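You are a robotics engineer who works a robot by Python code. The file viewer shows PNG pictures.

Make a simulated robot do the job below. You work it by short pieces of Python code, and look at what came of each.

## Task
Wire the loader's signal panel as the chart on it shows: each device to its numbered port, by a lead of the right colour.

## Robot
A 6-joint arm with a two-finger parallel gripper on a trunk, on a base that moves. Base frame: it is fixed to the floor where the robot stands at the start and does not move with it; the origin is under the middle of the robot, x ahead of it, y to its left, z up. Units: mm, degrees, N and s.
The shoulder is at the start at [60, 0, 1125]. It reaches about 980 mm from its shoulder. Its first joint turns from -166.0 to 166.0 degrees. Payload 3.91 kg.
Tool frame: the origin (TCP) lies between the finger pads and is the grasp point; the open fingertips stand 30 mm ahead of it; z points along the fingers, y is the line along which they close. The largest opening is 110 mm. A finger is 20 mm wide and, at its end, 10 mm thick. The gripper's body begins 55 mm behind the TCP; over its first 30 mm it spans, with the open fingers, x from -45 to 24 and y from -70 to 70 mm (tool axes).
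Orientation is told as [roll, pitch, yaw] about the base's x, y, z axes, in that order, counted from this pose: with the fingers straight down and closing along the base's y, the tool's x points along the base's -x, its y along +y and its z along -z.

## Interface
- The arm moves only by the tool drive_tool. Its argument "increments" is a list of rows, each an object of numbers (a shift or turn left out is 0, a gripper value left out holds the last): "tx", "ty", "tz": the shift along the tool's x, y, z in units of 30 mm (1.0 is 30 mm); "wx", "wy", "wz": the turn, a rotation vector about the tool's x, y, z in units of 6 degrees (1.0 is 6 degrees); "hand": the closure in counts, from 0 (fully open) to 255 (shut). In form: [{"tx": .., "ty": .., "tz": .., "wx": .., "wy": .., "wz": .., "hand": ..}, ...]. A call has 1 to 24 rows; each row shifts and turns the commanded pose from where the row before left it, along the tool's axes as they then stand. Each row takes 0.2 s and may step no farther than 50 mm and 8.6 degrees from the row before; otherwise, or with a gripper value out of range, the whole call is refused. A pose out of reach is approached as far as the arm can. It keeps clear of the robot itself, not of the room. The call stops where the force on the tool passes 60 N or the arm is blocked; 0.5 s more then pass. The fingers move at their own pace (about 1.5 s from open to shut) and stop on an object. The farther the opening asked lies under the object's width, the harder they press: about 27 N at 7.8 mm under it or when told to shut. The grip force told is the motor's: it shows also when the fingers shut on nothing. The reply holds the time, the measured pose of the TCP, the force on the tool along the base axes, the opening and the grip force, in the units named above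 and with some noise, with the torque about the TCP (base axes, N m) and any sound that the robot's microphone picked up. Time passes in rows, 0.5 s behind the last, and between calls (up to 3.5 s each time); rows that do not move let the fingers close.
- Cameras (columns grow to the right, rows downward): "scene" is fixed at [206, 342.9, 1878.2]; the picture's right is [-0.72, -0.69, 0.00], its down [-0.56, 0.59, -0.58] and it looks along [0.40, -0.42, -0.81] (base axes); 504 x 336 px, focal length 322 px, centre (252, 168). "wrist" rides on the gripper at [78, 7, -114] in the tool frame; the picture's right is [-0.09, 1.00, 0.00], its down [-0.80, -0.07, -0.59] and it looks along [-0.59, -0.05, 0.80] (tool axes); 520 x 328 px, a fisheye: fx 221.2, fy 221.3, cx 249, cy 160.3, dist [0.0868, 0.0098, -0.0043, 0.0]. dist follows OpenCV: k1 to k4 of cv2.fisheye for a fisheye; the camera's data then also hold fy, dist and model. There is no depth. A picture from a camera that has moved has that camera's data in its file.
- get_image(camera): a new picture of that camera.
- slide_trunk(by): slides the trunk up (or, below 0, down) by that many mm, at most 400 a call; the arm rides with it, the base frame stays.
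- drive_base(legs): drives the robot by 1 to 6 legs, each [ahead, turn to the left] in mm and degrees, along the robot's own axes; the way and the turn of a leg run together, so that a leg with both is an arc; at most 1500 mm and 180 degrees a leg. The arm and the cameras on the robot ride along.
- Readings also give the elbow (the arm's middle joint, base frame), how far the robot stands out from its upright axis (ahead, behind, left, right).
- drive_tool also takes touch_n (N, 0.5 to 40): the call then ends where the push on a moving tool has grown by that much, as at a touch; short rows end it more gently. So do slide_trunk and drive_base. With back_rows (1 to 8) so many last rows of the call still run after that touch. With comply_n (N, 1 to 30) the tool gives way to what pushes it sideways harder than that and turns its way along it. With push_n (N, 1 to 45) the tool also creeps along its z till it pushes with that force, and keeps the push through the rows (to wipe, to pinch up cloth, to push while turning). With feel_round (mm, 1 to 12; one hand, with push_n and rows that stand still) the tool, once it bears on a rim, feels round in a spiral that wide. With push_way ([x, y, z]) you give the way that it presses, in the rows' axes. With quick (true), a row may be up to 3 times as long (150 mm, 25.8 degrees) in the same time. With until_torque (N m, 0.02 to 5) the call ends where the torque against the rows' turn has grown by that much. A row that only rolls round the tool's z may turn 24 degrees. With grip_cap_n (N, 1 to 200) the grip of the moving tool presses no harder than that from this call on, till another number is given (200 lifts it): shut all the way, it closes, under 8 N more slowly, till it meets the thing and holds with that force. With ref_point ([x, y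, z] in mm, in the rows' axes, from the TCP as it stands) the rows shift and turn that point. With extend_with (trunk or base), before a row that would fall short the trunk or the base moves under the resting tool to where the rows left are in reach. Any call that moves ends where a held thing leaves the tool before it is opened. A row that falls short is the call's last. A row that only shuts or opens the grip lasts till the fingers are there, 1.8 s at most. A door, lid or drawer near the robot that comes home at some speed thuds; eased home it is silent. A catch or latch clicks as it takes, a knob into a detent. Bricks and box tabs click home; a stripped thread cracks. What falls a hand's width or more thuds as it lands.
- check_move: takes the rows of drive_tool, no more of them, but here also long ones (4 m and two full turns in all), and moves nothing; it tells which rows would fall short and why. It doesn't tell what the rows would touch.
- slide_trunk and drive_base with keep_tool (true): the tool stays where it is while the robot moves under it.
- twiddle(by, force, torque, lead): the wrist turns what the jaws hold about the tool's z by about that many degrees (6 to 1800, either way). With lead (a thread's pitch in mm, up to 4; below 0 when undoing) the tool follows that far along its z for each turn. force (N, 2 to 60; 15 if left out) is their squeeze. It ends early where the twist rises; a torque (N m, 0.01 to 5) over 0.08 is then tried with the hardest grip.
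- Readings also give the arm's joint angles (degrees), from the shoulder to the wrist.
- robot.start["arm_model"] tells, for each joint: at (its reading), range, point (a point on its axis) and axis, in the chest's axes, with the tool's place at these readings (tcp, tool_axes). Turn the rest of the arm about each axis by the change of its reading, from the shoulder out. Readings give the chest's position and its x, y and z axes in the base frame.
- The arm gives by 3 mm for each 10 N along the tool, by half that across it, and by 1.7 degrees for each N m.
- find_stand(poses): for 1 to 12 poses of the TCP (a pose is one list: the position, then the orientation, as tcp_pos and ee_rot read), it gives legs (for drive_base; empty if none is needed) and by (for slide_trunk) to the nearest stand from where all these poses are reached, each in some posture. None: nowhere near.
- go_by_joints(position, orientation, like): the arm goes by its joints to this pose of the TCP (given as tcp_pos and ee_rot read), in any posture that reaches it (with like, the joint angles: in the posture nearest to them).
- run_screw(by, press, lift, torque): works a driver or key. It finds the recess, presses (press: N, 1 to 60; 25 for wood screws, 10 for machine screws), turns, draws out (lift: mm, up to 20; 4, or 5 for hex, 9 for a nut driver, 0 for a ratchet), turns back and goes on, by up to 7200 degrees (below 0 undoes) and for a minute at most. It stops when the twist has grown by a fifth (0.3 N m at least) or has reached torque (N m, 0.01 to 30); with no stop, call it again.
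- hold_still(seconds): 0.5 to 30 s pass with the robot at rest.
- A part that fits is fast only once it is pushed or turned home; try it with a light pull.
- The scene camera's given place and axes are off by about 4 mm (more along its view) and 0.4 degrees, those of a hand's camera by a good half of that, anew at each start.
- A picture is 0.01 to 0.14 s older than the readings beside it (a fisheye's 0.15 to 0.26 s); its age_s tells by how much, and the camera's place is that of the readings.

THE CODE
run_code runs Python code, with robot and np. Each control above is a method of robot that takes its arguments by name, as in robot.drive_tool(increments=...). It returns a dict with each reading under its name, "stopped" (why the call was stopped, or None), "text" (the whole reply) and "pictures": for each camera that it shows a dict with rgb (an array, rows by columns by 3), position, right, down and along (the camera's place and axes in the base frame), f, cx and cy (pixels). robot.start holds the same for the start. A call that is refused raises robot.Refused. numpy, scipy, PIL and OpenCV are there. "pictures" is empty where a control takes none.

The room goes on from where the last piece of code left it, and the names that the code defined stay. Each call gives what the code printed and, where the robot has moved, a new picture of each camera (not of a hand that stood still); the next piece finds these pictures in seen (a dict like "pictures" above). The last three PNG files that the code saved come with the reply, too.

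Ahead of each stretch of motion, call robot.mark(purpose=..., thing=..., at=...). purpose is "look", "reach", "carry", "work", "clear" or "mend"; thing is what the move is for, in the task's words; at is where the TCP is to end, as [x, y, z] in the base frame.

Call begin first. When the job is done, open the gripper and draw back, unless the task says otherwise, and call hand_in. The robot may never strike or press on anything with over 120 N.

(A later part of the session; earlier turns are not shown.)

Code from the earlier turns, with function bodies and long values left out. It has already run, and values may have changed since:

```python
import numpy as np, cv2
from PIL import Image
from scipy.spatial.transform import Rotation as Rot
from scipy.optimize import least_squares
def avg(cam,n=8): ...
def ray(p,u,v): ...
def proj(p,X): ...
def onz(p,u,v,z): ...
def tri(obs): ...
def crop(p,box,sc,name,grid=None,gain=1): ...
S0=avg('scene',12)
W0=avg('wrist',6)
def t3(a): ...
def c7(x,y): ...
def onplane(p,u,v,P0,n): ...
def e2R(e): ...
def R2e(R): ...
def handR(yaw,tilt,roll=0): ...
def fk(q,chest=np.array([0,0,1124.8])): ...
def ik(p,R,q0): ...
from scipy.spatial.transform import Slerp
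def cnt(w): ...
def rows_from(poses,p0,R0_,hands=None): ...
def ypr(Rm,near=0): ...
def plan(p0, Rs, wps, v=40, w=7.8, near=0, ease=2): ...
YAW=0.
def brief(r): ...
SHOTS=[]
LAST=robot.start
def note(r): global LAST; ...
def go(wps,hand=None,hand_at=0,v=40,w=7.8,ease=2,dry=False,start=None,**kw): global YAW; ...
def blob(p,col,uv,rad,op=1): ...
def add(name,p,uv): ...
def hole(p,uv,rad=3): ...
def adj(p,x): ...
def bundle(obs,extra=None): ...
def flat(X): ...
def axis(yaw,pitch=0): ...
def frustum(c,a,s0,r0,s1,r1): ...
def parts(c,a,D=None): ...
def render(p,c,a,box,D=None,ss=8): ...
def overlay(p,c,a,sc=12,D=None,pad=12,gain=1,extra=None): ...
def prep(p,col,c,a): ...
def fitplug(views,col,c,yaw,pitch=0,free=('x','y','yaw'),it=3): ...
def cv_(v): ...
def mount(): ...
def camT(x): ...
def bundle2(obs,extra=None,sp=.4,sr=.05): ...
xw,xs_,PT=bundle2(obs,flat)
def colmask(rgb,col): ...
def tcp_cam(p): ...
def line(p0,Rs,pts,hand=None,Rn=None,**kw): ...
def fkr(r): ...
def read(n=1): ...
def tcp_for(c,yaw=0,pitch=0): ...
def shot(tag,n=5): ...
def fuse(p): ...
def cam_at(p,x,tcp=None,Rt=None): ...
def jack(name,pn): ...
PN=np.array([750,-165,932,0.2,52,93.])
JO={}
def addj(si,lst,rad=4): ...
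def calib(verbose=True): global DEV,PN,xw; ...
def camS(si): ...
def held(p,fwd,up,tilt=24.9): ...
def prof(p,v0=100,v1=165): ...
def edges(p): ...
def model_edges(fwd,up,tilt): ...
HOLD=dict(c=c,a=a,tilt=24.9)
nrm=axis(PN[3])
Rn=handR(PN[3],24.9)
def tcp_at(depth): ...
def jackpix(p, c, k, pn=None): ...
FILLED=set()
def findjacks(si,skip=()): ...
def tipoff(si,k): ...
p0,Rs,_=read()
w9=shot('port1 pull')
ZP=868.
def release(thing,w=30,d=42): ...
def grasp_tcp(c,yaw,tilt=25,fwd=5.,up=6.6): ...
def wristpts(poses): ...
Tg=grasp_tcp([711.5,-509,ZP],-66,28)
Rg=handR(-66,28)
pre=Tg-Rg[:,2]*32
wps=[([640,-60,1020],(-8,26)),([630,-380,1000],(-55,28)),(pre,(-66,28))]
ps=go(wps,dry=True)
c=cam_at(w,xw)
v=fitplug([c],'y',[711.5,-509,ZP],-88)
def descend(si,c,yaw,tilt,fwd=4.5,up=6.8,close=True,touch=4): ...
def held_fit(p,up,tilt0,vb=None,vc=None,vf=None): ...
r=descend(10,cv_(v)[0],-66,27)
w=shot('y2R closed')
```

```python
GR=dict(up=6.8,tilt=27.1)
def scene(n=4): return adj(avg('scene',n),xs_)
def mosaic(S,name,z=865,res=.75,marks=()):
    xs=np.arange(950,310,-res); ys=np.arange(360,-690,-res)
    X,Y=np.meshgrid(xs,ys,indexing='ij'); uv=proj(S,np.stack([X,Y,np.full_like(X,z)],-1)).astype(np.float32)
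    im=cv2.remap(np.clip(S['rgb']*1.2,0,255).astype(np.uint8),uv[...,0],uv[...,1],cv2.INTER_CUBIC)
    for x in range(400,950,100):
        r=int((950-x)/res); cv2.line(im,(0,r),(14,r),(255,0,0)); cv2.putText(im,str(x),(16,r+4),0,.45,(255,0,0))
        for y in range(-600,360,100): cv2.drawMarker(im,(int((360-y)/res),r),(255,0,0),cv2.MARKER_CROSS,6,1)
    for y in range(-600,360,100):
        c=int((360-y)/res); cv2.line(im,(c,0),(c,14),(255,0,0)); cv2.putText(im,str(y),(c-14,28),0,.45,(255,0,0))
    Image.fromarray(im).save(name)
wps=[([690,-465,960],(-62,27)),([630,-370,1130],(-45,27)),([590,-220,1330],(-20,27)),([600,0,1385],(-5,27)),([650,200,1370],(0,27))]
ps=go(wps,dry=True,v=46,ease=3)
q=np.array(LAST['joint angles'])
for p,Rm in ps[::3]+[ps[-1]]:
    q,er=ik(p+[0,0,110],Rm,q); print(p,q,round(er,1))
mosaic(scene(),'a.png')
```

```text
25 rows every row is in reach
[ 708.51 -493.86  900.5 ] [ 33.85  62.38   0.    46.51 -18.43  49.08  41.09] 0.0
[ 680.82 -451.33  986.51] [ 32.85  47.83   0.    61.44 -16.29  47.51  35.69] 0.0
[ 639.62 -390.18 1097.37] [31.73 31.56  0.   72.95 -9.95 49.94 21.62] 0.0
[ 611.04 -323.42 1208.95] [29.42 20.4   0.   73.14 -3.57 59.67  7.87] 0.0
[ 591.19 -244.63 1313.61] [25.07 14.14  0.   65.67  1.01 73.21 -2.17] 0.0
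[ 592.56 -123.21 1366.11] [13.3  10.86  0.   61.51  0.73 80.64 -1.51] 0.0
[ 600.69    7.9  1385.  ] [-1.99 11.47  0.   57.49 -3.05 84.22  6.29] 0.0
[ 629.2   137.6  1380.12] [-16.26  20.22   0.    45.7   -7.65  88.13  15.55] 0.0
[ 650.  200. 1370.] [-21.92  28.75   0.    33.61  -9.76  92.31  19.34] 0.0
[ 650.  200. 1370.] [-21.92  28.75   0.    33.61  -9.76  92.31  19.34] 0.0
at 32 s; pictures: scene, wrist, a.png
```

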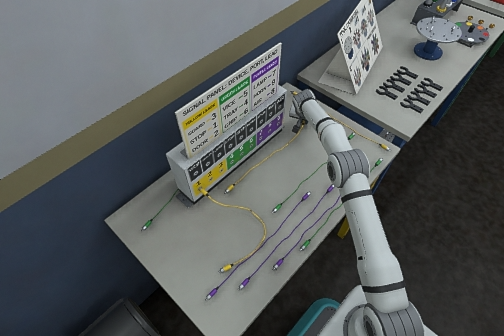

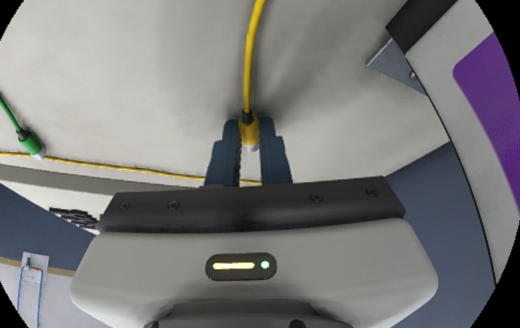

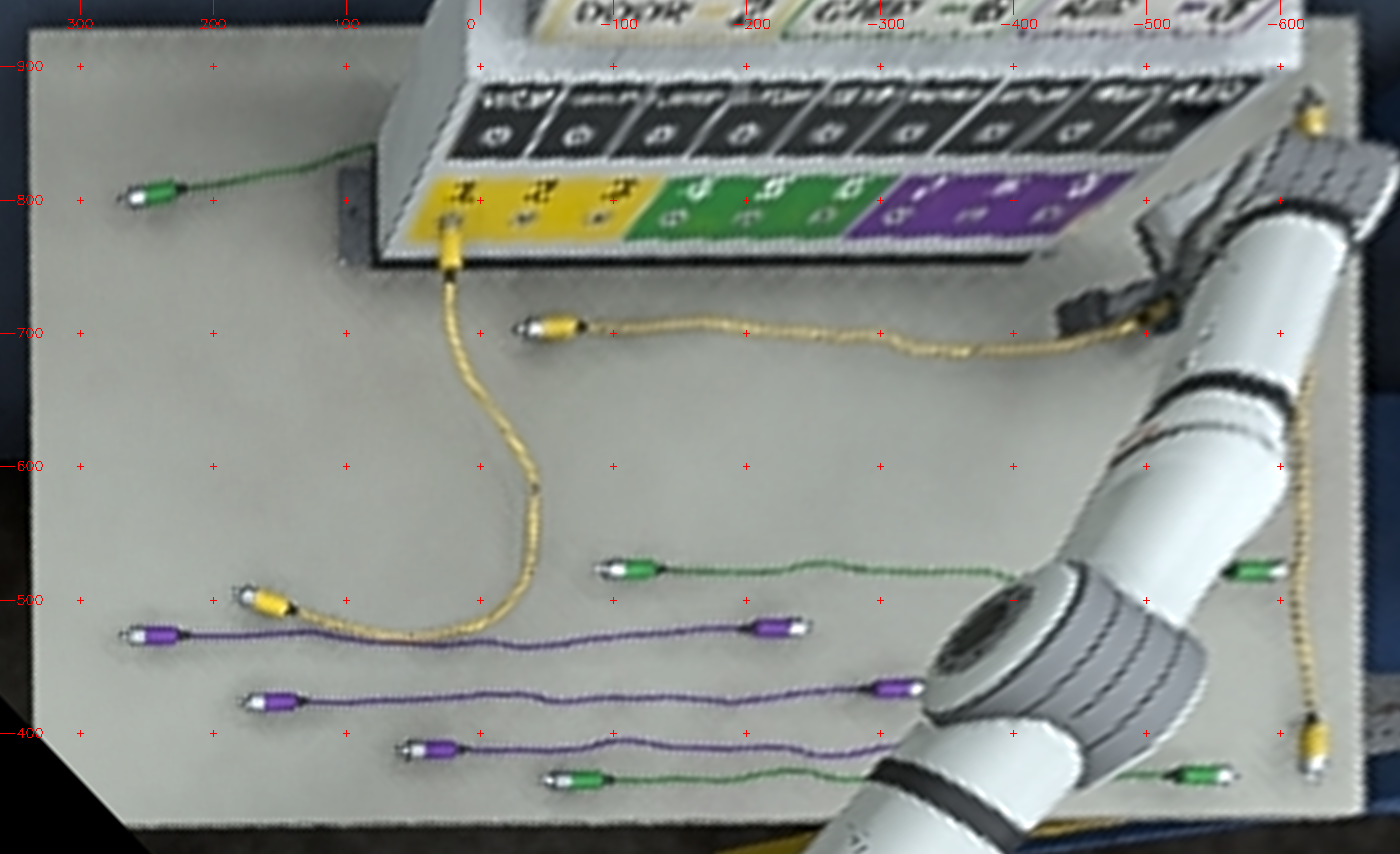

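```python
robot.mark(purpose='carry',thing='second yellow lead to port 2',at=[716.,-7.,958.])
wps=[([690,-465,960],(-62,27)),([630,-370,1130],(-45,27)),([590,-220,1330],(-20,27)),([600,0,1385],(-5,27)),([650,180,1370],(0,27))]
r=go(wps,v=47.5,ease=3)
w=shot('y2 hanging',2)
crop(w,(0,0,520,328),2,'a.png',20)
crop(avg('scene',2),(0,60,400,336),3,'b.png',20)
```

```text
{'t': 37.3, 'tcp_pos': [651.7, 180.6, 1374.8], 'ee_rot': [0.0, -26.9, 0.1], 'ft_force': [0.1, 0.0, 1.4], 'wrist_torque': [-0.02, -0.03, 0.0], 'width': 12.7, 'gripper_force': 27.0, 'joint angles': [-19.9, 27.9, 0.0, 34.3, -8.9, 92.2, 17.5], 'stopped': None}
    ["joints allow a turn about the tool's z of: [150.0, -190.0]"]
y2 hanging 12 [ 651.88  180.59 1373.97] [ 0.04 26.98 -0.01]
at 40 s; pictures: scene, wrist, a.png, b.png
```

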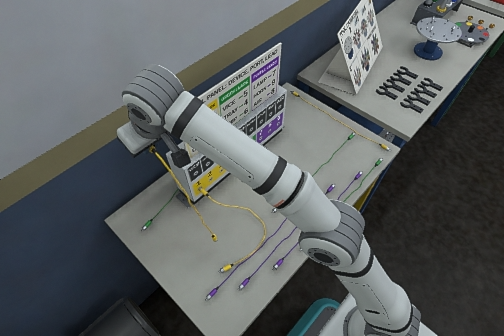

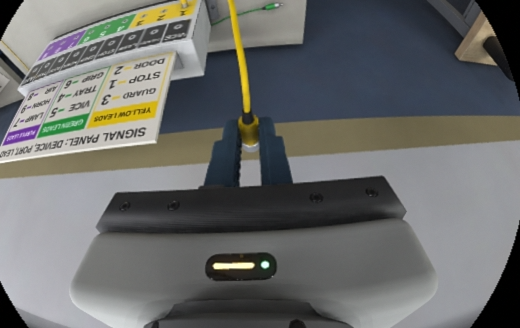

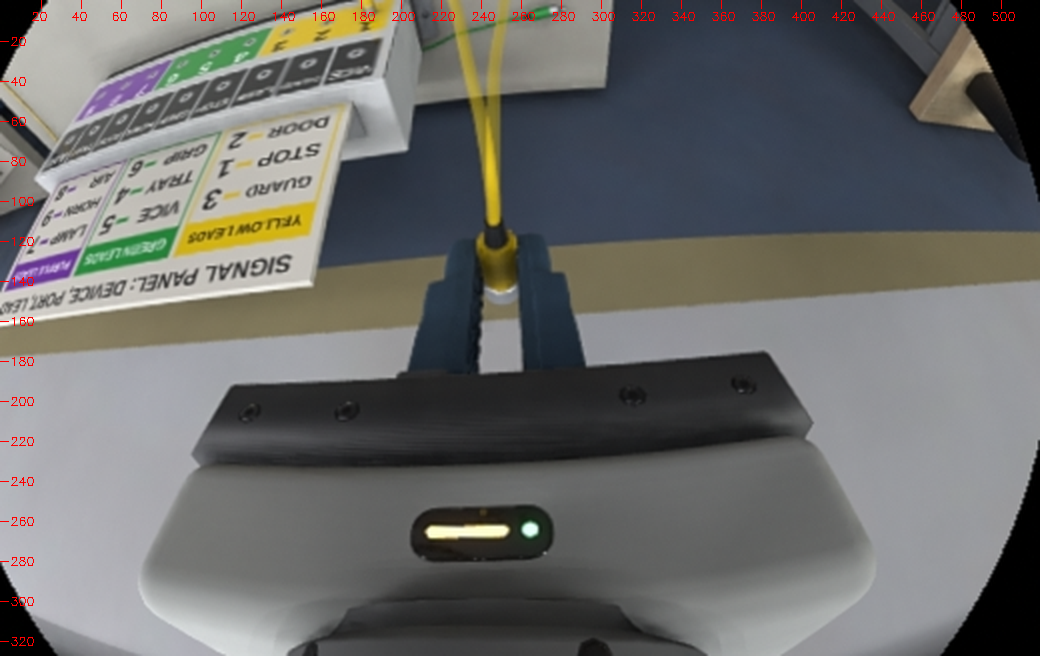

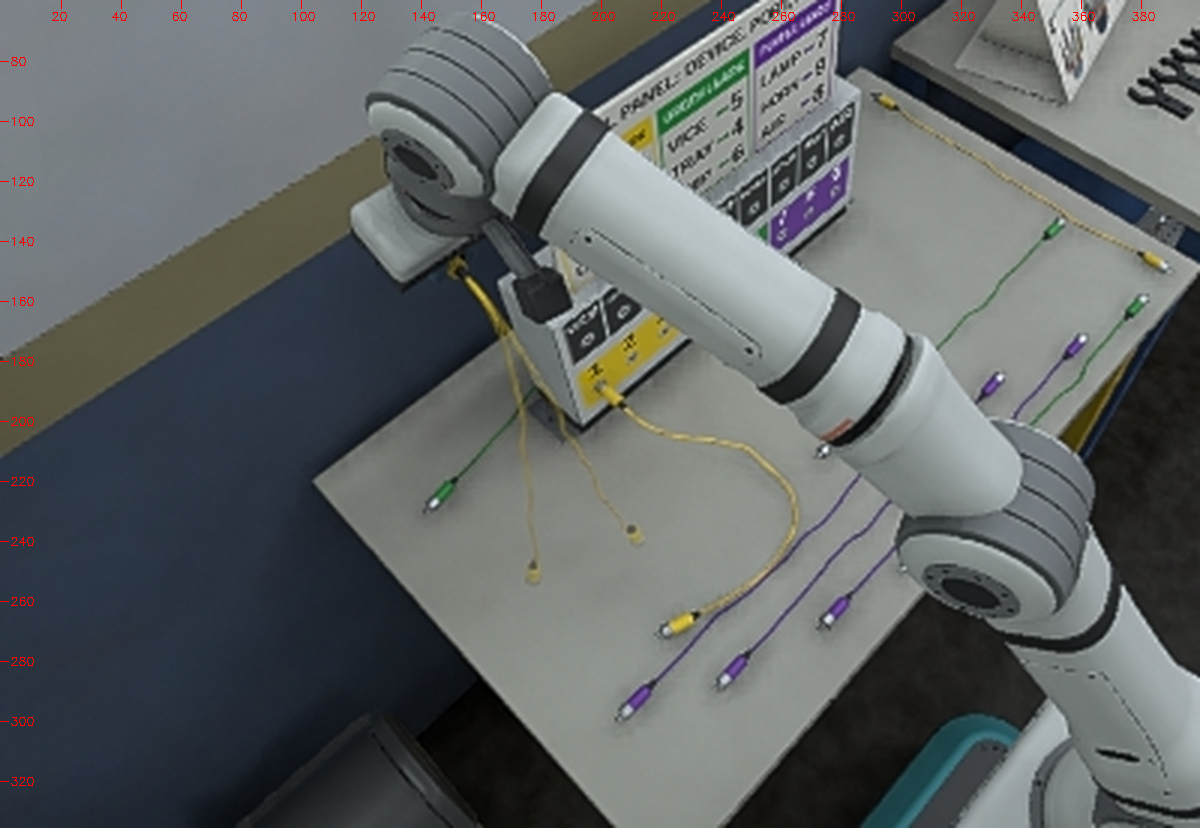

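```python
def jack_tcp(k,depth,H=None):
    H=H or HOLD; Rn=handR(PN[3],H['tilt']); return jack(k,PN)+axis(PN[3])*depth-Rn@(H['c']+30*H['a']),(PN[3],H['tilt'])
def look_jack(k,tag=None,refit=True,**kw):
    global HOLD
    w=shot(tag or k+' pre'); si=len(SHOTS)-1
    for _ in range(2):
        o=findjacks(si)
        for kk in [x for x in JO if x[0]==si]: del JO[kk]
        for kk,h in o.items(): JO[(si,kk)]=h
        if len(o)<2: break
        pnp(si)
    print('jacks',list(o)); print(edges(w))
    if refit: HOLD=held_fit(w,GR['up'],GR['tilt'],**kw)
    print('tip off',tipoff(si,k))
    crop(w,(0,0,520,328),2,'a.png',20)
    ct=camT(xw); ct['rgb']=w['rgb']; Image.fromarray(overlay(ct,HOLD['c'],HOLD['a'],sc=9,pad=16,gain=1.3)).save('b.png')
    return si
def pnp(si):
    p=SHOTS[si]; ks=[k for s,k in JO if s==si]
    def f(d):
        c=cam_at(p,xw,p['tcp']+d[:3],Rot.from_rotvec(np.radians(d[3:])).as_matrix()@p['R'])
        return np.r_[d[:3]/.7,d[3:]/.08,((proj(c,[jack(k,PN) for k in ks])-[JO[(si,k)] for k in ks])/.15).ravel()]
    r=least_squares(f,np.zeros(6),loss='soft_l1'); DEV[si]=r.x; print('pnp',r.x,'max res px',round(np.abs(r.fun[6:]).max()*.15,2))
HOLD=held_fit(SHOTS[11],6.8,27.1,vb=125,vc=145.5,vf=151.5)
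T,ang=jack_tcp('P2',-22)
r=go([([654,190,1295],(0,27)),([662,150,1190],(0,27)),([668,75,1075],(0,27)),([678,5,985],ang),(T,ang)],v=36,ease=2)
si=look_jack('P2')
```

```text
edges 125 145.5 151.5 model [124.74 145.72 151.77] fwd,tilt [ 4.9  28.33]
{'t': 48.2, 'tcp_pos': [681.6, -9.4, 957.0], 'ee_rot': [0.1, -28.2, 0.6], 'ft_force': [0.3, 0.3, 0.0], 'wrist_torque': [0.0, -0.03, -0.02], 'width': 12.6, 'gripper_force': 26.4, 'joint angles': [1.2, 27.9, 0.0, 103.0, 2.5, 21.0, -3.9], 'stopped': None}
    ["joints allow a turn about the tool's z of: [170.0, -170.0]"]
P2 pre 13 [682.    -9.36 956.33] [ 0.55 28.17  0.09]
pnp [ 0.34 -0.61  0.68 -0.01  0.03  0.01] max res px 0.11
pnp [ 0.34 -0.61  0.68 -0.01  0.03  0.01] max res px 0.11
jacks ['P3', 'P4', 'P5', 'P6', 'P7', 'P8', 'D6', 'D7']
[(109.25, 16), (111.25, 85), (123.75, 26), (125.5, 28), (139.75, 13), (144.25, 39), (146.75, 20), (151.25, 18), (153.0, 30), (155.0, 34), (159.5, 30), (163.0, 26)]
edges 125.5 144.25 151.25 model [124.95 145.53 151.42] fwd,tilt [ 4.83 29.18]
tip off [-22.75  -2.14  -1.35]
at 48 s; pictures: scene, wrist, a.png, b.png
```

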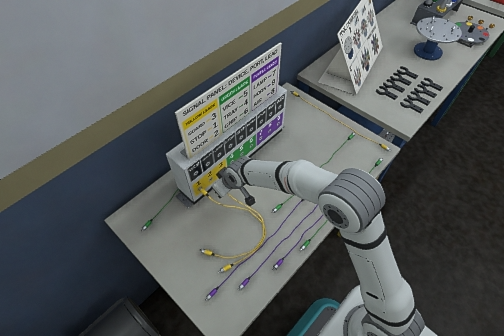

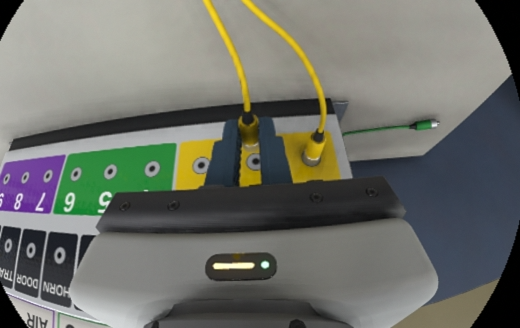

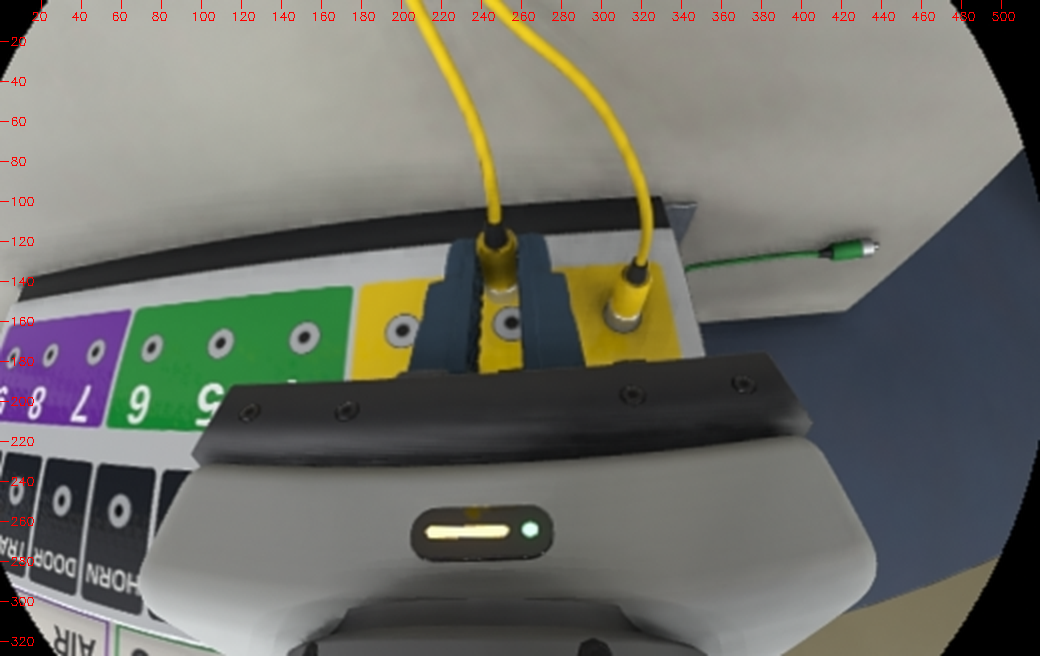

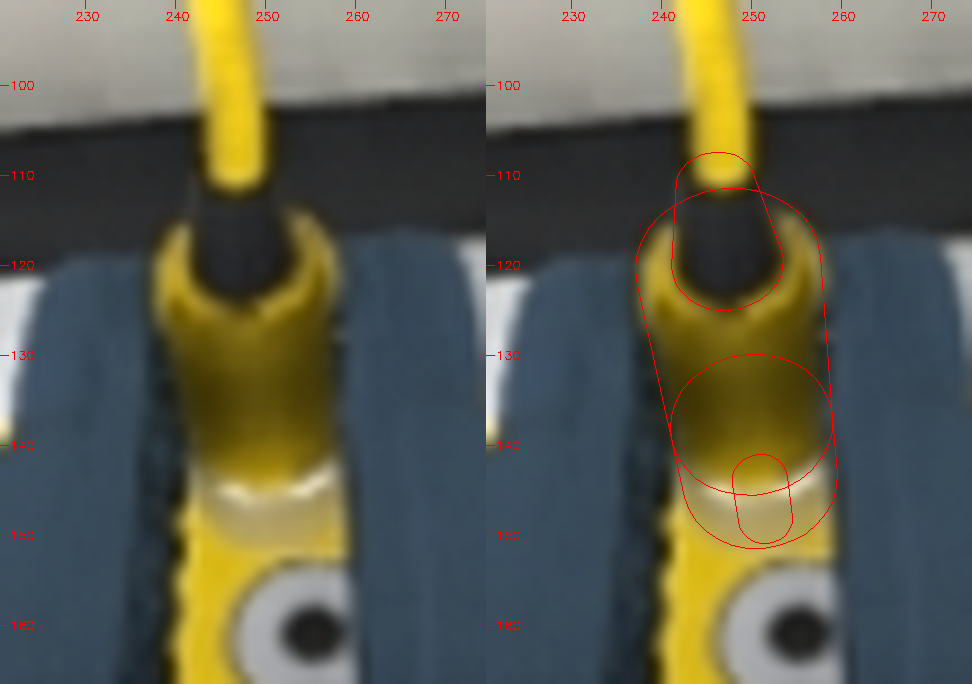

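```python
def pose_of(si):
    d=DEV.get(si,np.zeros(6)); p=SHOTS[si]; return p['tcp']+d[:3],Rot.from_rotvec(np.radians(d[3:])).as_matrix()@p['R']
INS=[]
def insert(k,si,thing,off=(0,0,0),end=11.,touch=13):
    p0,Rs=pose_of(si); Rn=handR(PN[3],HOLD['tilt']); off=np.array(off,float)
    at=lambda d: jack_tcp(k,d)[0]+off
    robot.mark(purpose='work',thing=thing,at=[float(x) for x in at(7)])
    pts=[p0+(at(-9)-p0)*s for s in (.3,.68,1)]+[at(d) for d in [-6,-3.7,-2]+list(np.linspace(-.6,end,10))]
    r=line(p0,Rs,pts,Rn=Rn,touch_n=touch)
    snap='snap' in r['text']; INS.append((k,snap,r['stopped'],r['ft_force']))
    return snap,r
def check_in(k):
    w=shot(k+' in',3); si=len(SHOTS)-1
    for kk,h in findjacks(si,skip=(k,)).items(): JO[(si,kk)]=h
    if sum(s==si for s,_ in JO)>=2: pnp(si)
    print('tip off',tipoff(si,k),edges(w))
    crop(w,(215,95,285,175),9,'c.png',10,1.3); return si
def tug(pull=2.5):
    # unload the push and pull lightly
    f=-np.dot(LAST['ft_force'],axis(PN[3])); d=max(f,0)*.37+pull*.37+.3
    p0,Rs,_=read(); n=axis(PN[3])
    r=line(p0,Rs,[p0-n*d*s for s in (.5,1,1,1)]); p1=read()[0]
    print('tug back',round(d,1),'moved',p1-p0); return r
HOLD=held_fit(SHOTS[si],6.8,27.1,vb=124.7,vc=144.8,vf=151.3)
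snap,r=insert('P2',si,'second yellow lead into port 2')
s2=check_in('P2')
if snap: tug()
```

```text
edges 124.7 144.8 151.3 model [124.38 145.4  151.47] fwd,tilt [ 4.45 28.41]
{'t': 52.0, 'tcp_pos': [710.4, -7.1, 958.5], 'ee_rot': [-0.2, -28.4, 0.4], 'ft_force': [1.7, -3.4, 0.9], 'wrist_torque': [-0.08, -0.07, -0.16], 'width': 12.7, 'gripper_force': 26.4, 'joint angles': [0.7, 31.0, 0.0, 97.3, 0.7, 23.2, -1.6], 'stopped': "stopped in row 16: the force on the tool changed by as much as was asked; the commanded pose now lies on the row's line, as far along as the tool got"}
    ["joints allow a turn about the tool's z of: [170.0, -170.0]", 'heard: snap', "stopped in row 16: the force on the tool changed by as much as was asked; the commanded pose now lies on the row's line, as far along as the tool got"]
P2 in 14 [710.57  -7.1  958.54] [ 0.37 28.47 -0.2 ]
pnp [-0.67  0.09 -0.43  0.04  0.05 -0.2 ] max res px 0.1
tip off [4.54 0.37 0.33] [(109.25, 12), (112.0, 79), (122.25, 12), (123.75, 43), (127.75, 12), (131.5, 16), (142.5, 19), (145.25, 53), (146.75, 31), (152.0, 24), (155.0, 25), (156.25, 28)]
{'t': 52.8, 'tcp_pos': [709.8, -7.6, 957.5], 'ee_rot': [-0.1, -29.3, 0.6], 'ft_force': [6.2, -4.2, 1.2], 'wrist_torque': [-0.1, -0.17, -0.16], 'width': 12.7, 'gripper_force': 27.1, 'joint angles': [0.8, 30.8, 0.0, 98.1, 1.7, 22.0, -2.8], 'stopped': None}
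    ['mean force: [6.38, -3.39, 0.74]', "joints allow a turn about the tool's z of: [170.0, -170.0]"]
tug back 1.2 moved [-0.48 -1.04 -0.32]
at 53 s; pictures: scene, wrist, c.png
```

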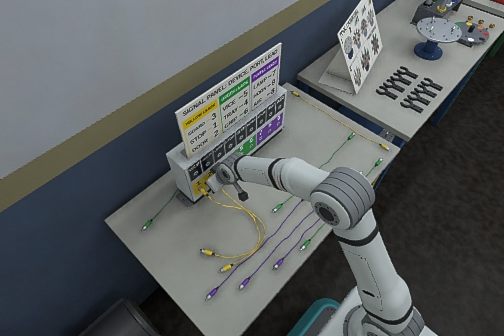

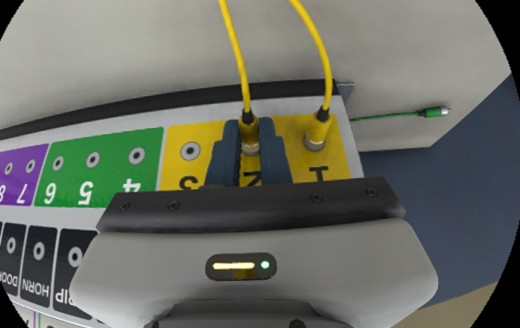

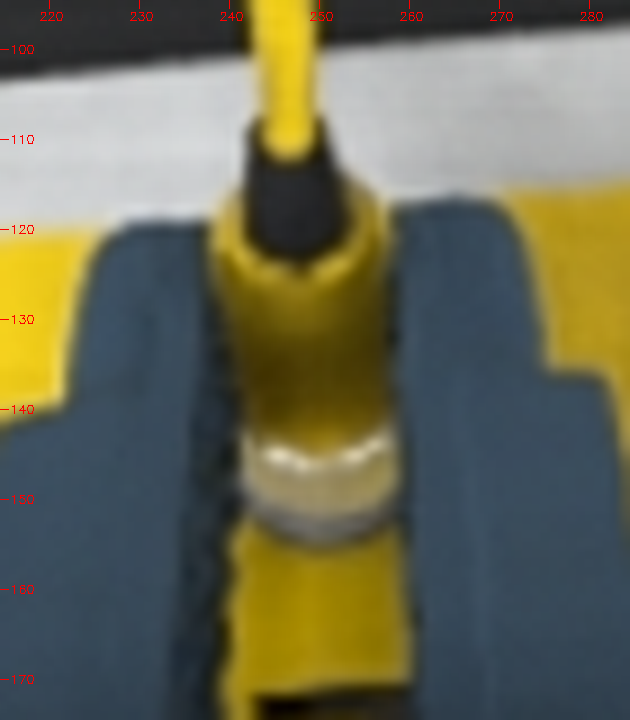

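```python
FILLED.add('P2')
print('next table corner',tri([(adj(S0,xs_),*t3((893,222)))]+[(adj(S0,xs_),*t3((893,222)))])[0] if False else '')
for z in (861,900,930): print(z,onz(adj(W0,xw),*t3((305,257)),z),onz(adj(S0,xs_),*t3((1228,410)),z))
def approach(c,yaw,col,thing,via,tilt=25,back=32,w=34,pyaw=None,dry=False,v=45):
    Tg=grasp_tcp(c,yaw,tilt); pre=Tg-handR(yaw,tilt)[:,2]*back
    wps=via+[(pre,(yaw,tilt))]
    ps=go(wps,dry=True,v=v,w=8.4)
    if dry: return ps
    robot.mark(purpose='reach',thing=thing,at=[float(x) for x in Tg])
    r=go(wps,hand=cnt(w),v=v,w=8.4)
    return see_plug(c,yaw if pyaw is None else pyaw,col,thing)
def see_plug(c,yaw,col,tag,**kw):
    s=shot(tag); cam=cam_at(s,xw); vv=fitplug([cam],col,c,yaw,it=4,**kw); print(vv)
    crop(s,(0,0,520,328),2,'a.png',20); Image.fromarray(overlay(cam,*cv_(vv),sc=9)).save('b.png')
    return len(SHOTS)-1,vv
def joints_along(ps,n=4):
    q=np.array(LAST['joint angles']); dz=1124.8-LAST['chest position'][2]
    for i,(p,Rm) in enumerate(ps):
        q,er=ik(p+[0,0,dz],Rm,q)
        if i%n==0 or i==len(ps)-1: print(i,p,q,round(er,1))
release('yellow lead in port 2')
via=[([640,-90,1030],(-30,26)),([510,-480,1020],(-140,25))]
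ps=approach([391,-620,ZP],-178,'y','',via,dry=True); joints_along(ps)
w=shot('after P2'); c=cam_at(w,xw)
ims=[]
for k in ('P1','P2'):
    n=axis(PN[3]); ims.append(overlay(c,jack(k,PN)-n*22,n,sc=9,gain=1.3))
h=min(i.shape[0] for i in ims); Image.fromarray(np.hstack([i[:h] for i in ims])).save('c.png')
```

```text
next table corner 
861 [ 340.4  -727.56  861.  ] [ 345.95 -748.93  861.  ]
900 [ 332.54 -697.47  900.  ] [ 340.56 -707.09  900.  ]
930 [ 326.49 -674.33  930.  ] [ 336.42 -674.9   930.  ]
{'t': 54.9, 'tcp_pos': [687.9, -6.4, 994.7], 'ee_rot': [-0.1, -28.4, 0.9], 'ft_force': [0.7, -0.7, 0.3], 'wrist_torque': [0.02, 0.0, 0.02], 'width': 30.7, 'gripper_force': 0.0, 'joint angles': [0.8, 25.7, 0.0, 100.1, 1.8, 25.8, -3.1], 'stopped': None}
    ["joints allow a turn about the tool's z of: [170.0, -170.0]"]
24 rows every row is in reach
0 [684.04 -13.5  998.02] [  1.11  25.09   0.   100.25  -0.88  26.52   1.43] 0.0
4 [ 637.52  -95.45 1030.  ] [  5.49  19.7    0.   102.52 -19.4   35.78  39.94] 0.0
8 [ 599.82 -203.09 1029.2 ] [ 13.82  21.42   0.    99.89 -27.85  45.46  68.22] 0.0
12 [ 566.92 -322.17 1026.65] [ 24.47  28.42   0.    89.07 -28.58  58.09  87.31] 0.0
16 [ 525.85 -444.12 1021.91] [ 35.92  39.58   0.    70.62 -26.08  73.54 102.59] 0.0
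20 [ 456.65 -563.17  973.37] [ 48.27  55.73   0.    47.91 -22.63  87.52 117.76] 0.0
23 [ 412.72 -619.24  922.01] [ 54.52  68.24   0.    30.85 -20.72  95.   124.25] 0.0
after P2 15 [688.43  -6.64 993.99] [ 0.9  28.42 -0.05]
at 55 s; pictures: scene, wrist, c.png
```

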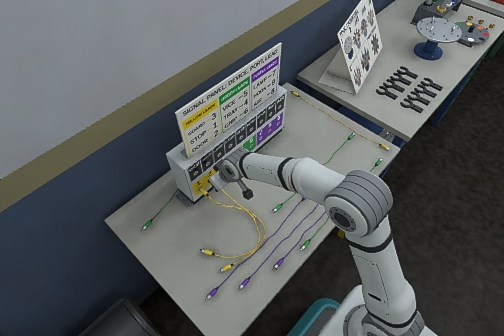

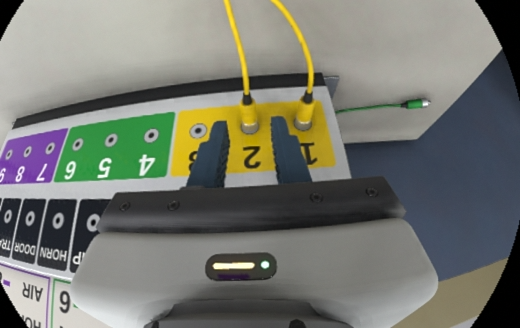

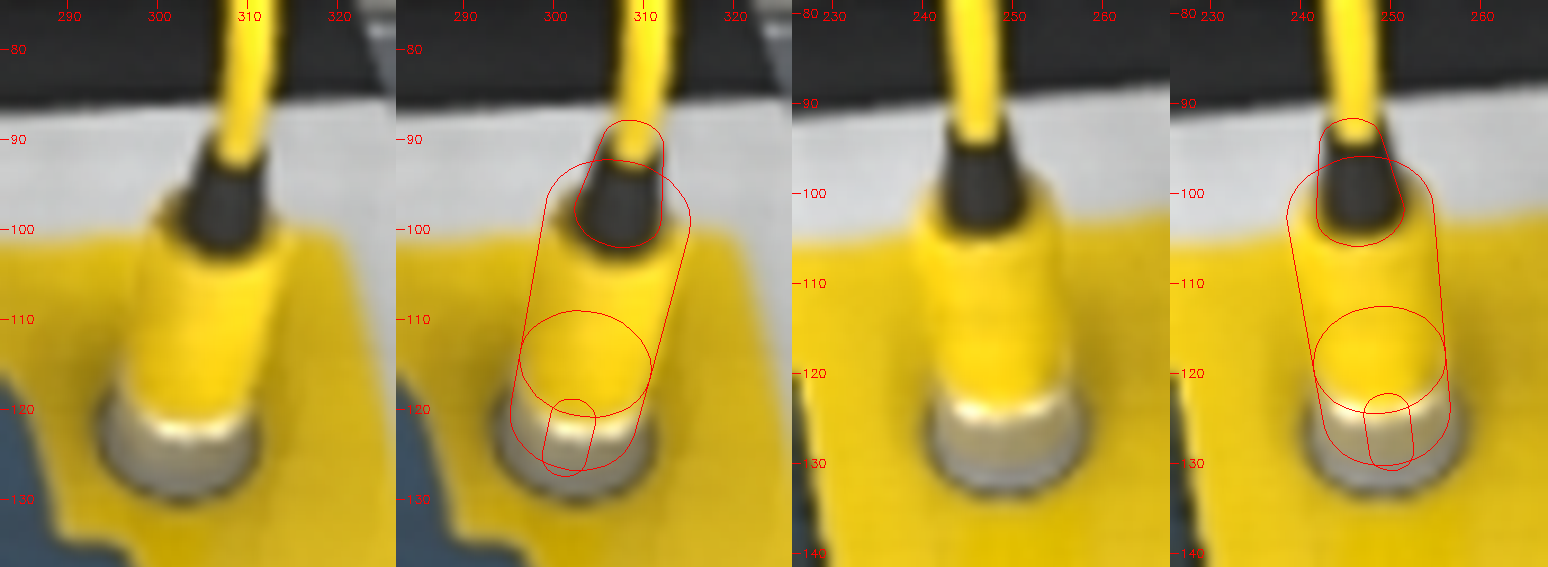

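```python
robot.mark(purpose='mend',thing='yellow plug in port 2',at=[712.,-7.5,958.])
rows=[{'tz':42*s/30,'ty':-.6*s/30} for s in (.25,.35,.28,.12)]+[{'hand':255}]
r=note(robot.drive_tool(increments=rows)); brief(r)
s3=check_in('P2')
p0,Rs,_=read(); n=axis(PN[3])
r=line(p0,Rs,[p0+n*d for d in (1.5,3,4.5,6,7.5,8.5,8.5,8.5)])
s4=check_in('P2')
```

```text
{'t': 56.7, 'tcp_pos': [708.9, -6.9, 957.3], 'ee_rot': [-0.1, -28.4, 0.8], 'ft_force': [0.6, -1.9, -0.5], 'wrist_torque': [-0.03, 0.0, -0.06], 'width': 12.7, 'gripper_force': 27.1, 'joint angles': [0.9, 30.9, 0.0, 97.7, 1.9, 23.0, -3.2], 'stopped': None}
    ["joints allow a turn about the tool's z of: [170.0, -170.0]"]
P2 in 16 [709.24  -7.97 958.05] [ 0.8  28.39 -0.09]
pnp [-0.97  0.67 -0.89  0.01  0.    0.01] max res px 0.08
tip off [ 2.9   0.58 -0.65] [(114.5, 98), (126.0, 75), (128.5, 53), (142.5, 12), (146.75, 69), (149.5, 64), (153.75, 22), (156.25, 25), (157.75, 32)]
{'t': 58.4, 'tcp_pos': [710.2, -8.1, 958.5], 'ee_rot': [-0.1, -27.5, 0.8], 'ft_force': [-15.4, -2.1, 0.5], 'wrist_torque': [-0.05, 0.33, -0.06], 'width': 12.7, 'gripper_force': 26.8, 'joint angles': [0.9, 31.6, 0.0, 96.3, 1.6, 24.8, -2.9], 'stopped': None}
    ['mean force: [-14.67, -1.97, 1.16]', "joints allow a turn about the tool's z of: [170.0, -170.0]"]
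P2 in 17 [710.51  -8.03 957.36] [ 0.76 27.48 -0.06]
pnp [-0.34  0.43  0.55 -0.06  0.    0.02] max res px 0.06
tip off [ 4.41  0.25 -0.51] [(114.0, 78), (126.0, 80), (128.5, 65), (146.5, 74), (149.25, 44), (154.75, 28), (156.75, 29)]
at 58 s; pictures: scene, wrist, c.png
```

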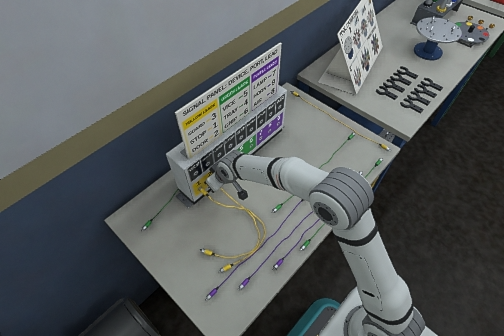

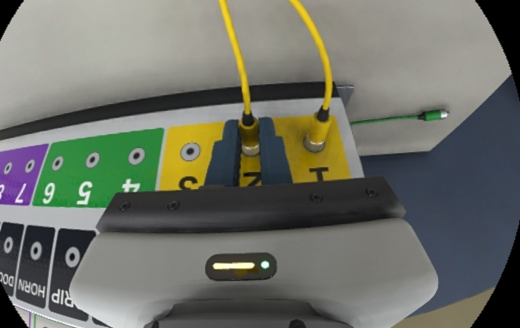

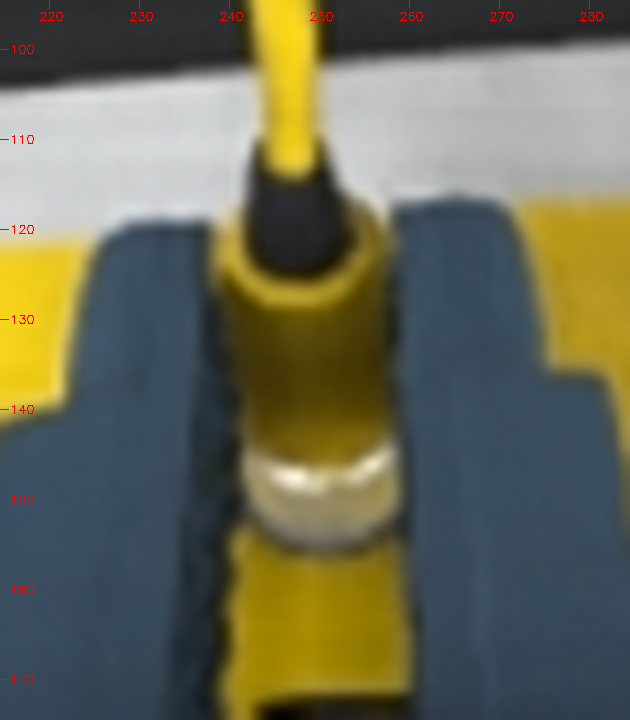

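```python
def release(thing,w=30,d=42,k=.40):
    p0,Rs,_=read(); n=axis(PN[3]); f=max(-np.dot(LAST['ft_force'],n),0); u=f*k
    T=p0-Rs[:,2]*d
    robot.mark(purpose='clear',thing=thing,at=[float(x) for x in T])
    rows=rows_from([(p0-n*u*s,Rs) for s in (.55,1)],p0,Rs) if u>.8 else []
    rows+=[{'hand':cnt(w)}]+[{'tz':-d*s/30} for s in (.2,.4,.4)]
    r=note(robot.drive_tool(increments=rows)); brief(r); return r
def seated(ks,name='c.png',sc=9):
    w=shot('seated',3); si=len(SHOTS)-1
    for kk,h in findjacks(si).items(): JO[(si,kk)]=h
    if sum(s==si for s,_ in JO)>=2: pnp(si)
    c=camS(si); n=axis(PN[3]); ims=[overlay(c,jack(k,PN)-n*22,n,sc=sc,gain=1.3,pad=8) for k in ks]
    h=max(i.shape[0] for i in ims); Image.fromarray(np.hstack([np.pad(i,((0,h-i.shape[0]),(0,0),(0,0))) for i in ims])).save(name)
release('yellow lead in port 2')
seated(['P1','P2'])
si,v=approach([391,-620,ZP],-178,'y','third yellow lead, near plug',via)
```

```text
{'t': 60.5, 'tcp_pos': [689.9, -7.5, 991.7], 'ee_rot': [0.2, -28.7, 0.6], 'ft_force': [0.4, 0.2, 0.5], 'wrist_torque': [0.03, 0.01, -0.01], 'width': 31.1, 'gripper_force': 0.1, 'joint angles': [0.9, 26.0, 0.0, 99.8, 2.1, 25.6, -3.2], 'stopped': None}
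    ["joints allow a turn about the tool's z of: [170.0, -170.0]"]
seated 18 [690.23  -6.85 992.42] [ 0.58 28.69  0.18]
pnp [-0.08 -0.35 -1.06  0.    0.03  0.02] max res px 0.09
24 rows every row is in reach
{'t': 65.7, 'tcp_pos': [412.1, -621.3, 925.6], 'ee_rot': [-0.2, -25.1, -178.0], 'ft_force': [-0.1, -0.2, 0.6], 'wrist_torque': [0.04, -0.03, 0.0], 'width': 33.7, 'gripper_force': 0.0, 'joint angles': [54.7, 68.8, 0.0, 29.2, -20.8, 96.2, 123.6], 'stopped': None}
    ["joints allow a turn about the tool's z of: [40.0, -290.0]"]
third yellow lead, near plug 19 [ 411.32 -620.78  925.31] [-177.96   25.14   -0.21]
{'x': 394.47, 'y': -621.56, 'z': 868.0, 'yaw': -179.87, 'pitch': 0.0, 'L': 24.0, 'r': 7.0, 'rms': 0.2}
at 66 s; pictures: scene, wrist, c.png, a.png, b.png
```

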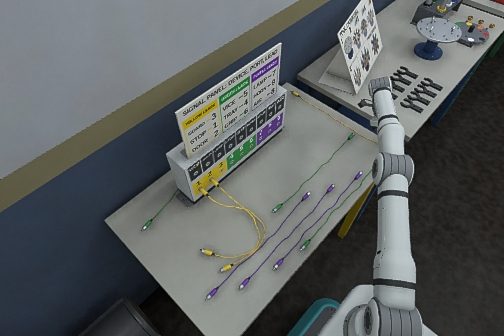

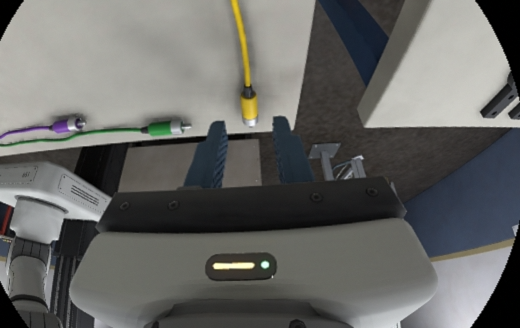

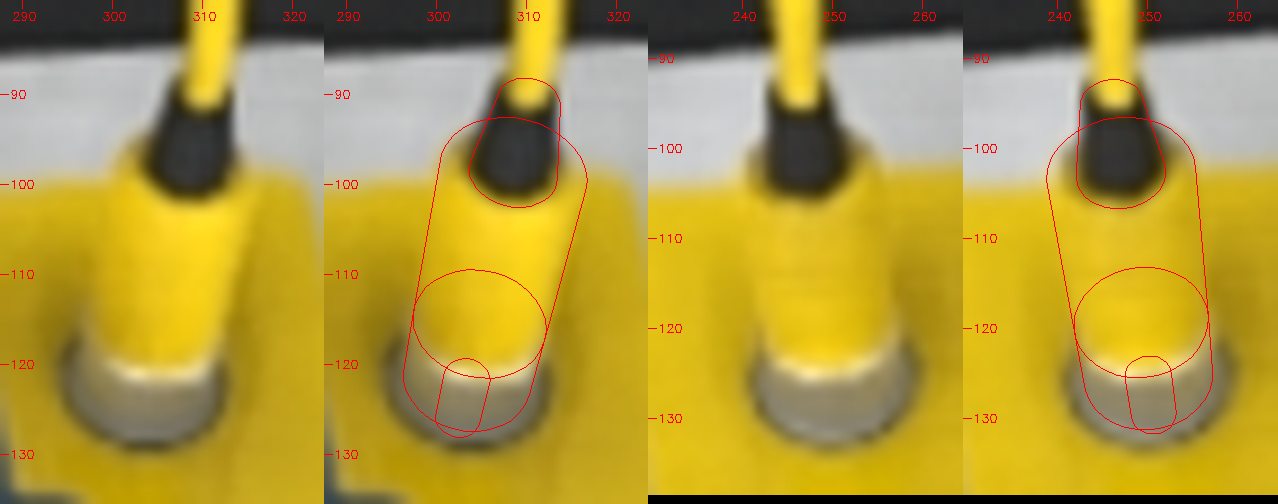

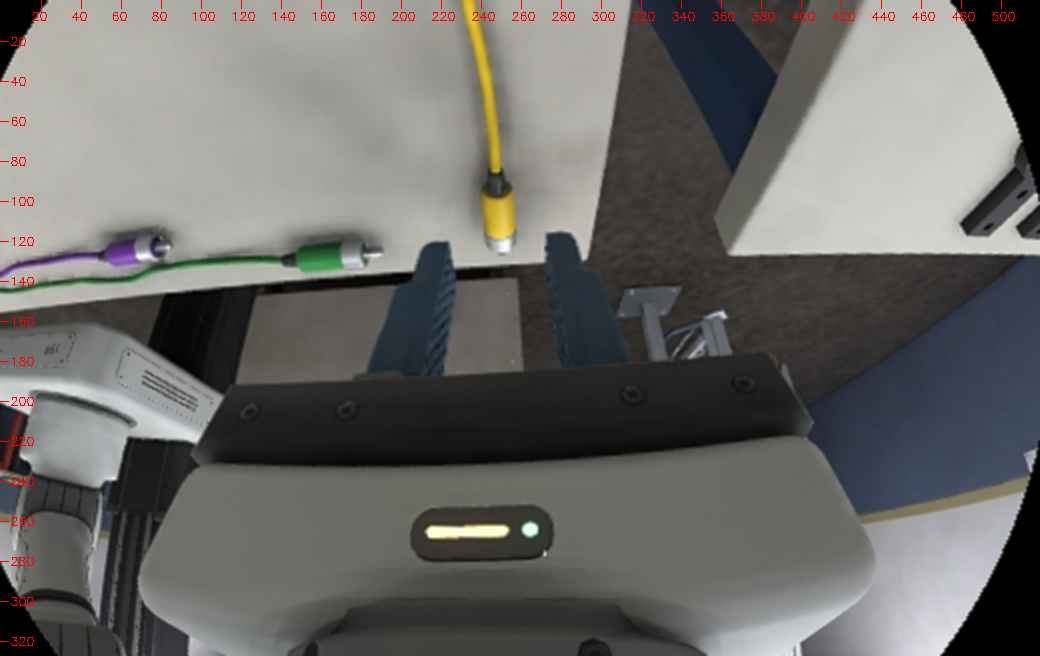

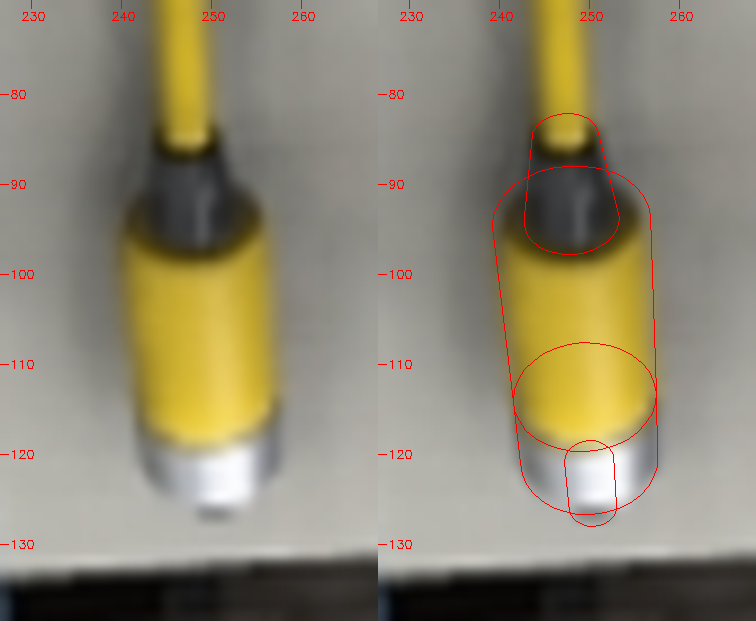

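```python
c19=cam_at(SHOTS[19],xw); c0=cam_at(SHOTS[0],xw)
X,e_=tri([(c19,365,127),(c0,*t3((305,257)))]); print(X,e_)
print(tri([(c19,357.5,108),(c0,*t3((318,262)))]))
print(onz(c19,432,0,X[2]),onz(c19,398,60,X[2]))
print('own corner',onz(c19,294,129.5,861),onz(c19,314,0,861))
```

```text
[ 343.53 -742.61  854.67] [7.4, 7.4]
(array([ 353.91, -738.27,  837.7 ]), [3.9, 3.9])
[ 486.11 -750.58  854.67] [ 431.75 -746.7   854.67]
own corner [ 345.68 -666.63  861.  ] [ 477.82 -664.39  861.  ]
at 66 s; pictures: none, as the robot has not moved
```

```python
def grasp(si,v,yaw=None,tilt=25,**kw):
    global GR,HOLD
    r=descend(si,cv_(v)[0],v['yaw'] if yaw is None else yaw,tilt,**kw)
    w=shot('closed',3); print(edges(w)); crop(w,(215,95,285,175),9,'c.png',10,1.3)
    GR=dict(up=6.3,tilt=ypr(w['R'],YAW)[1]); c,a=held(None,4.3,6.3,GR['tilt']); HOLD=dict(c=c,a=a,tilt=GR['tilt'])
    return 11.5<r['width']<13.8
ok=grasp(si,v,fwd=3.5,up=7.2); print(ok)
T,ang=jack_tcp('P3',-22)
wps=[([425,-600,990],(-165,25)),([520,-470,1130],(-115,25)),([600,-250,1110],(-55,25)),([660,-90,1010],(-12,25)),(T,ang)]
ps=go(wps,dry=True,v=45,w=8.4); joints_along(ps)
```

```text
{'t': 67.9, 'tcp_pos': [400.1, -621.8, 893.8], 'ee_rot': [0.2, -25.0, -179.8], 'ft_force': [0.3, 0.7, 0.3], 'wrist_torque': [0.0, 0.04, 0.0], 'width': 33.7, 'gripper_force': 0.0, 'joint angles': [55.4, 68.0, 0.0, 35.6, -20.5, 90.9, 126.6], 'stopped': None}
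    ["joints allow a turn about the tool's z of: [40.0, -300.0]"]
target [ 401.18 -621.54  892.41] at [ 401.21 -621.55  893.68] lowest corner 862.14
{'t': 68.9, 'tcp_pos': [400.2, -621.8, 893.5], 'ee_rot': [0.2, -25.0, -179.8], 'ft_force': [-0.4, 0.5, -0.3], 'wrist_torque': [-0.01, -0.01, 0.02], 'width': 12.9, 'gripper_force': 27.0, 'joint angles': [55.4, 68.1, 0.0, 35.5, -20.5, 90.9, 126.6], 'stopped': None}
    ['mean force: [0.0, -0.22, 0.03]', "joints allow a turn about the tool's z of: [40.0, -300.0]"]
closed 20 [ 401.18 -621.56  893.24] [-179.77   25.01    0.18]
[(106.25, 19), (107.75, 102), (109.75, 34), (121.25, 27), (123.5, 22), (137.75, 12), (144.5, 91), (150.5, 29), (153.75, 97)]
True
25 rows every row is in reach
0 [ 403.97 -619.67  907.08] [ 55.06  66.77   0.    36.04 -20.85  91.2  125.06] 0.0
4 [ 449.39 -572.74 1044.36] [ 48.8   51.19   0.    45.57 -24.29  89.38 104.8 ] 0.0
8 [ 511.99 -484.57 1127.96] [ 39.59  36.94   0.    58.61 -24.95  80.87  83.5 ] 0.0
12 [ 558.15 -375.27 1125.46] [ 30.27  25.15   0.    78.36 -23.27  64.35  65.37] 0.0
16 [ 599.25 -252.03 1110.33] [ 20.23  18.21   0.    91.15 -18.25  51.27  44.38] 0.0
20 [ 642.07 -126.51 1045.12] [10.39 19.61  0.   99.7  -9.18 36.62 19.23] 0.0
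24 [685.87 -60.38 958.63] [  6.5   29.42   0.    99.01   6.73  26.9  -12.54] 0.0
at 69 s; pictures: scene, wrist, c.png
```

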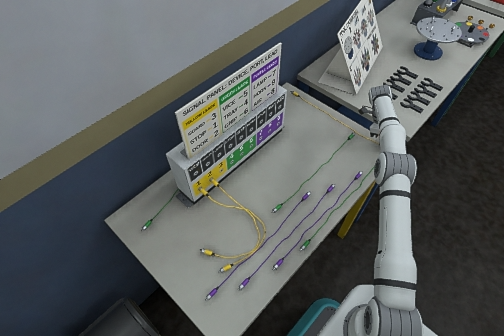

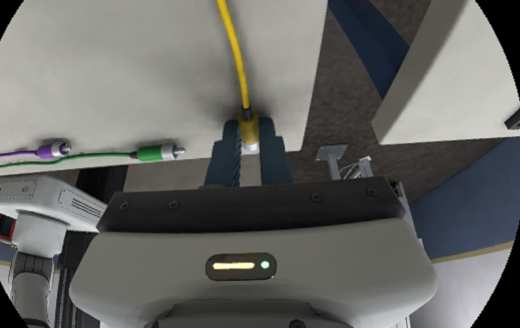

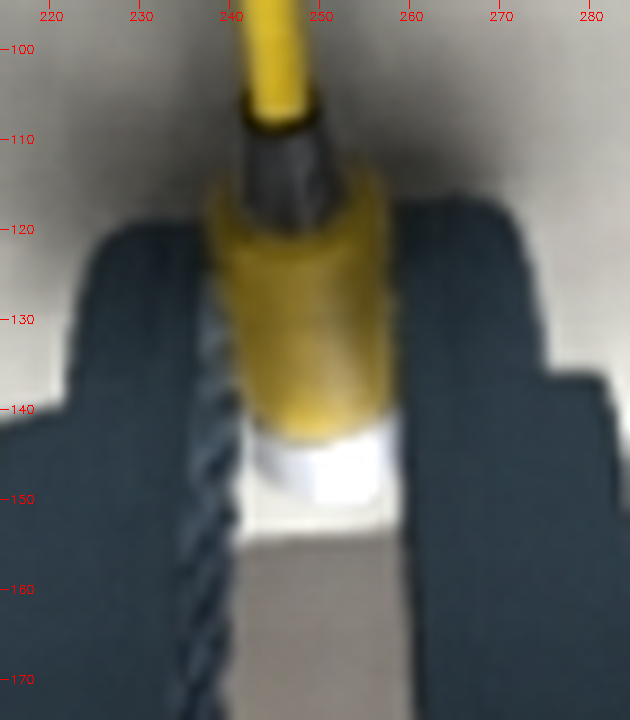

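```python
GR['up']=5.6
robot.mark(purpose='carry',thing='third yellow lead to port 3',at=[float(x) for x in jack_tcp('P3',7)[0]])
r=go(wps,v=47,w=8.5)
si=look_jack('P3')
```

```text
{'t': 74.3, 'tcp_pos': [687.4, -59.6, 957.7], 'ee_rot': [-0.1, -25.2, 0.4], 'ft_force': [0.3, 0.3, -0.8], 'wrist_torque': [0.01, -0.01, -0.02], 'width': 12.9, 'gripper_force': 27.1, 'joint angles': [6.4, 29.6, 0.0, 99.0, 6.4, 26.6, -11.9], 'stopped': None}
    ["joints allow a turn about the tool's z of: [180.0, -160.0]"]
P3 pre 21 [687.04 -60.09 957.38] [ 0.37 25.16 -0.02]
pnp [ 0.7   0.53  0.19  0.09 -0.01 -0.03] max res px 0.07
pnp [ 0.7   0.53  0.19  0.09 -0.01 -0.03] max res px 0.07
jacks ['P3', 'P4', 'P5', 'P6', 'P7', 'P8', 'P9', 'D7', 'D8']
[(106.25, 29), (107.5, 123), (120.75, 83), (122.75, 44), (124.25, 16), (129.25, 13), (143.25, 50), (144.75, 33), (150.25, 27), (153.5, 44), (155.0, 42), (159.0, 80)]
edges 120.75 143.25 150.25 model [120.63 143.5  150.29] fwd,tilt [ 3.   25.44]
tip off [-21.36   0.33  -1.88]
at 74 s; pictures: scene, wrist, a.png, b.png
```

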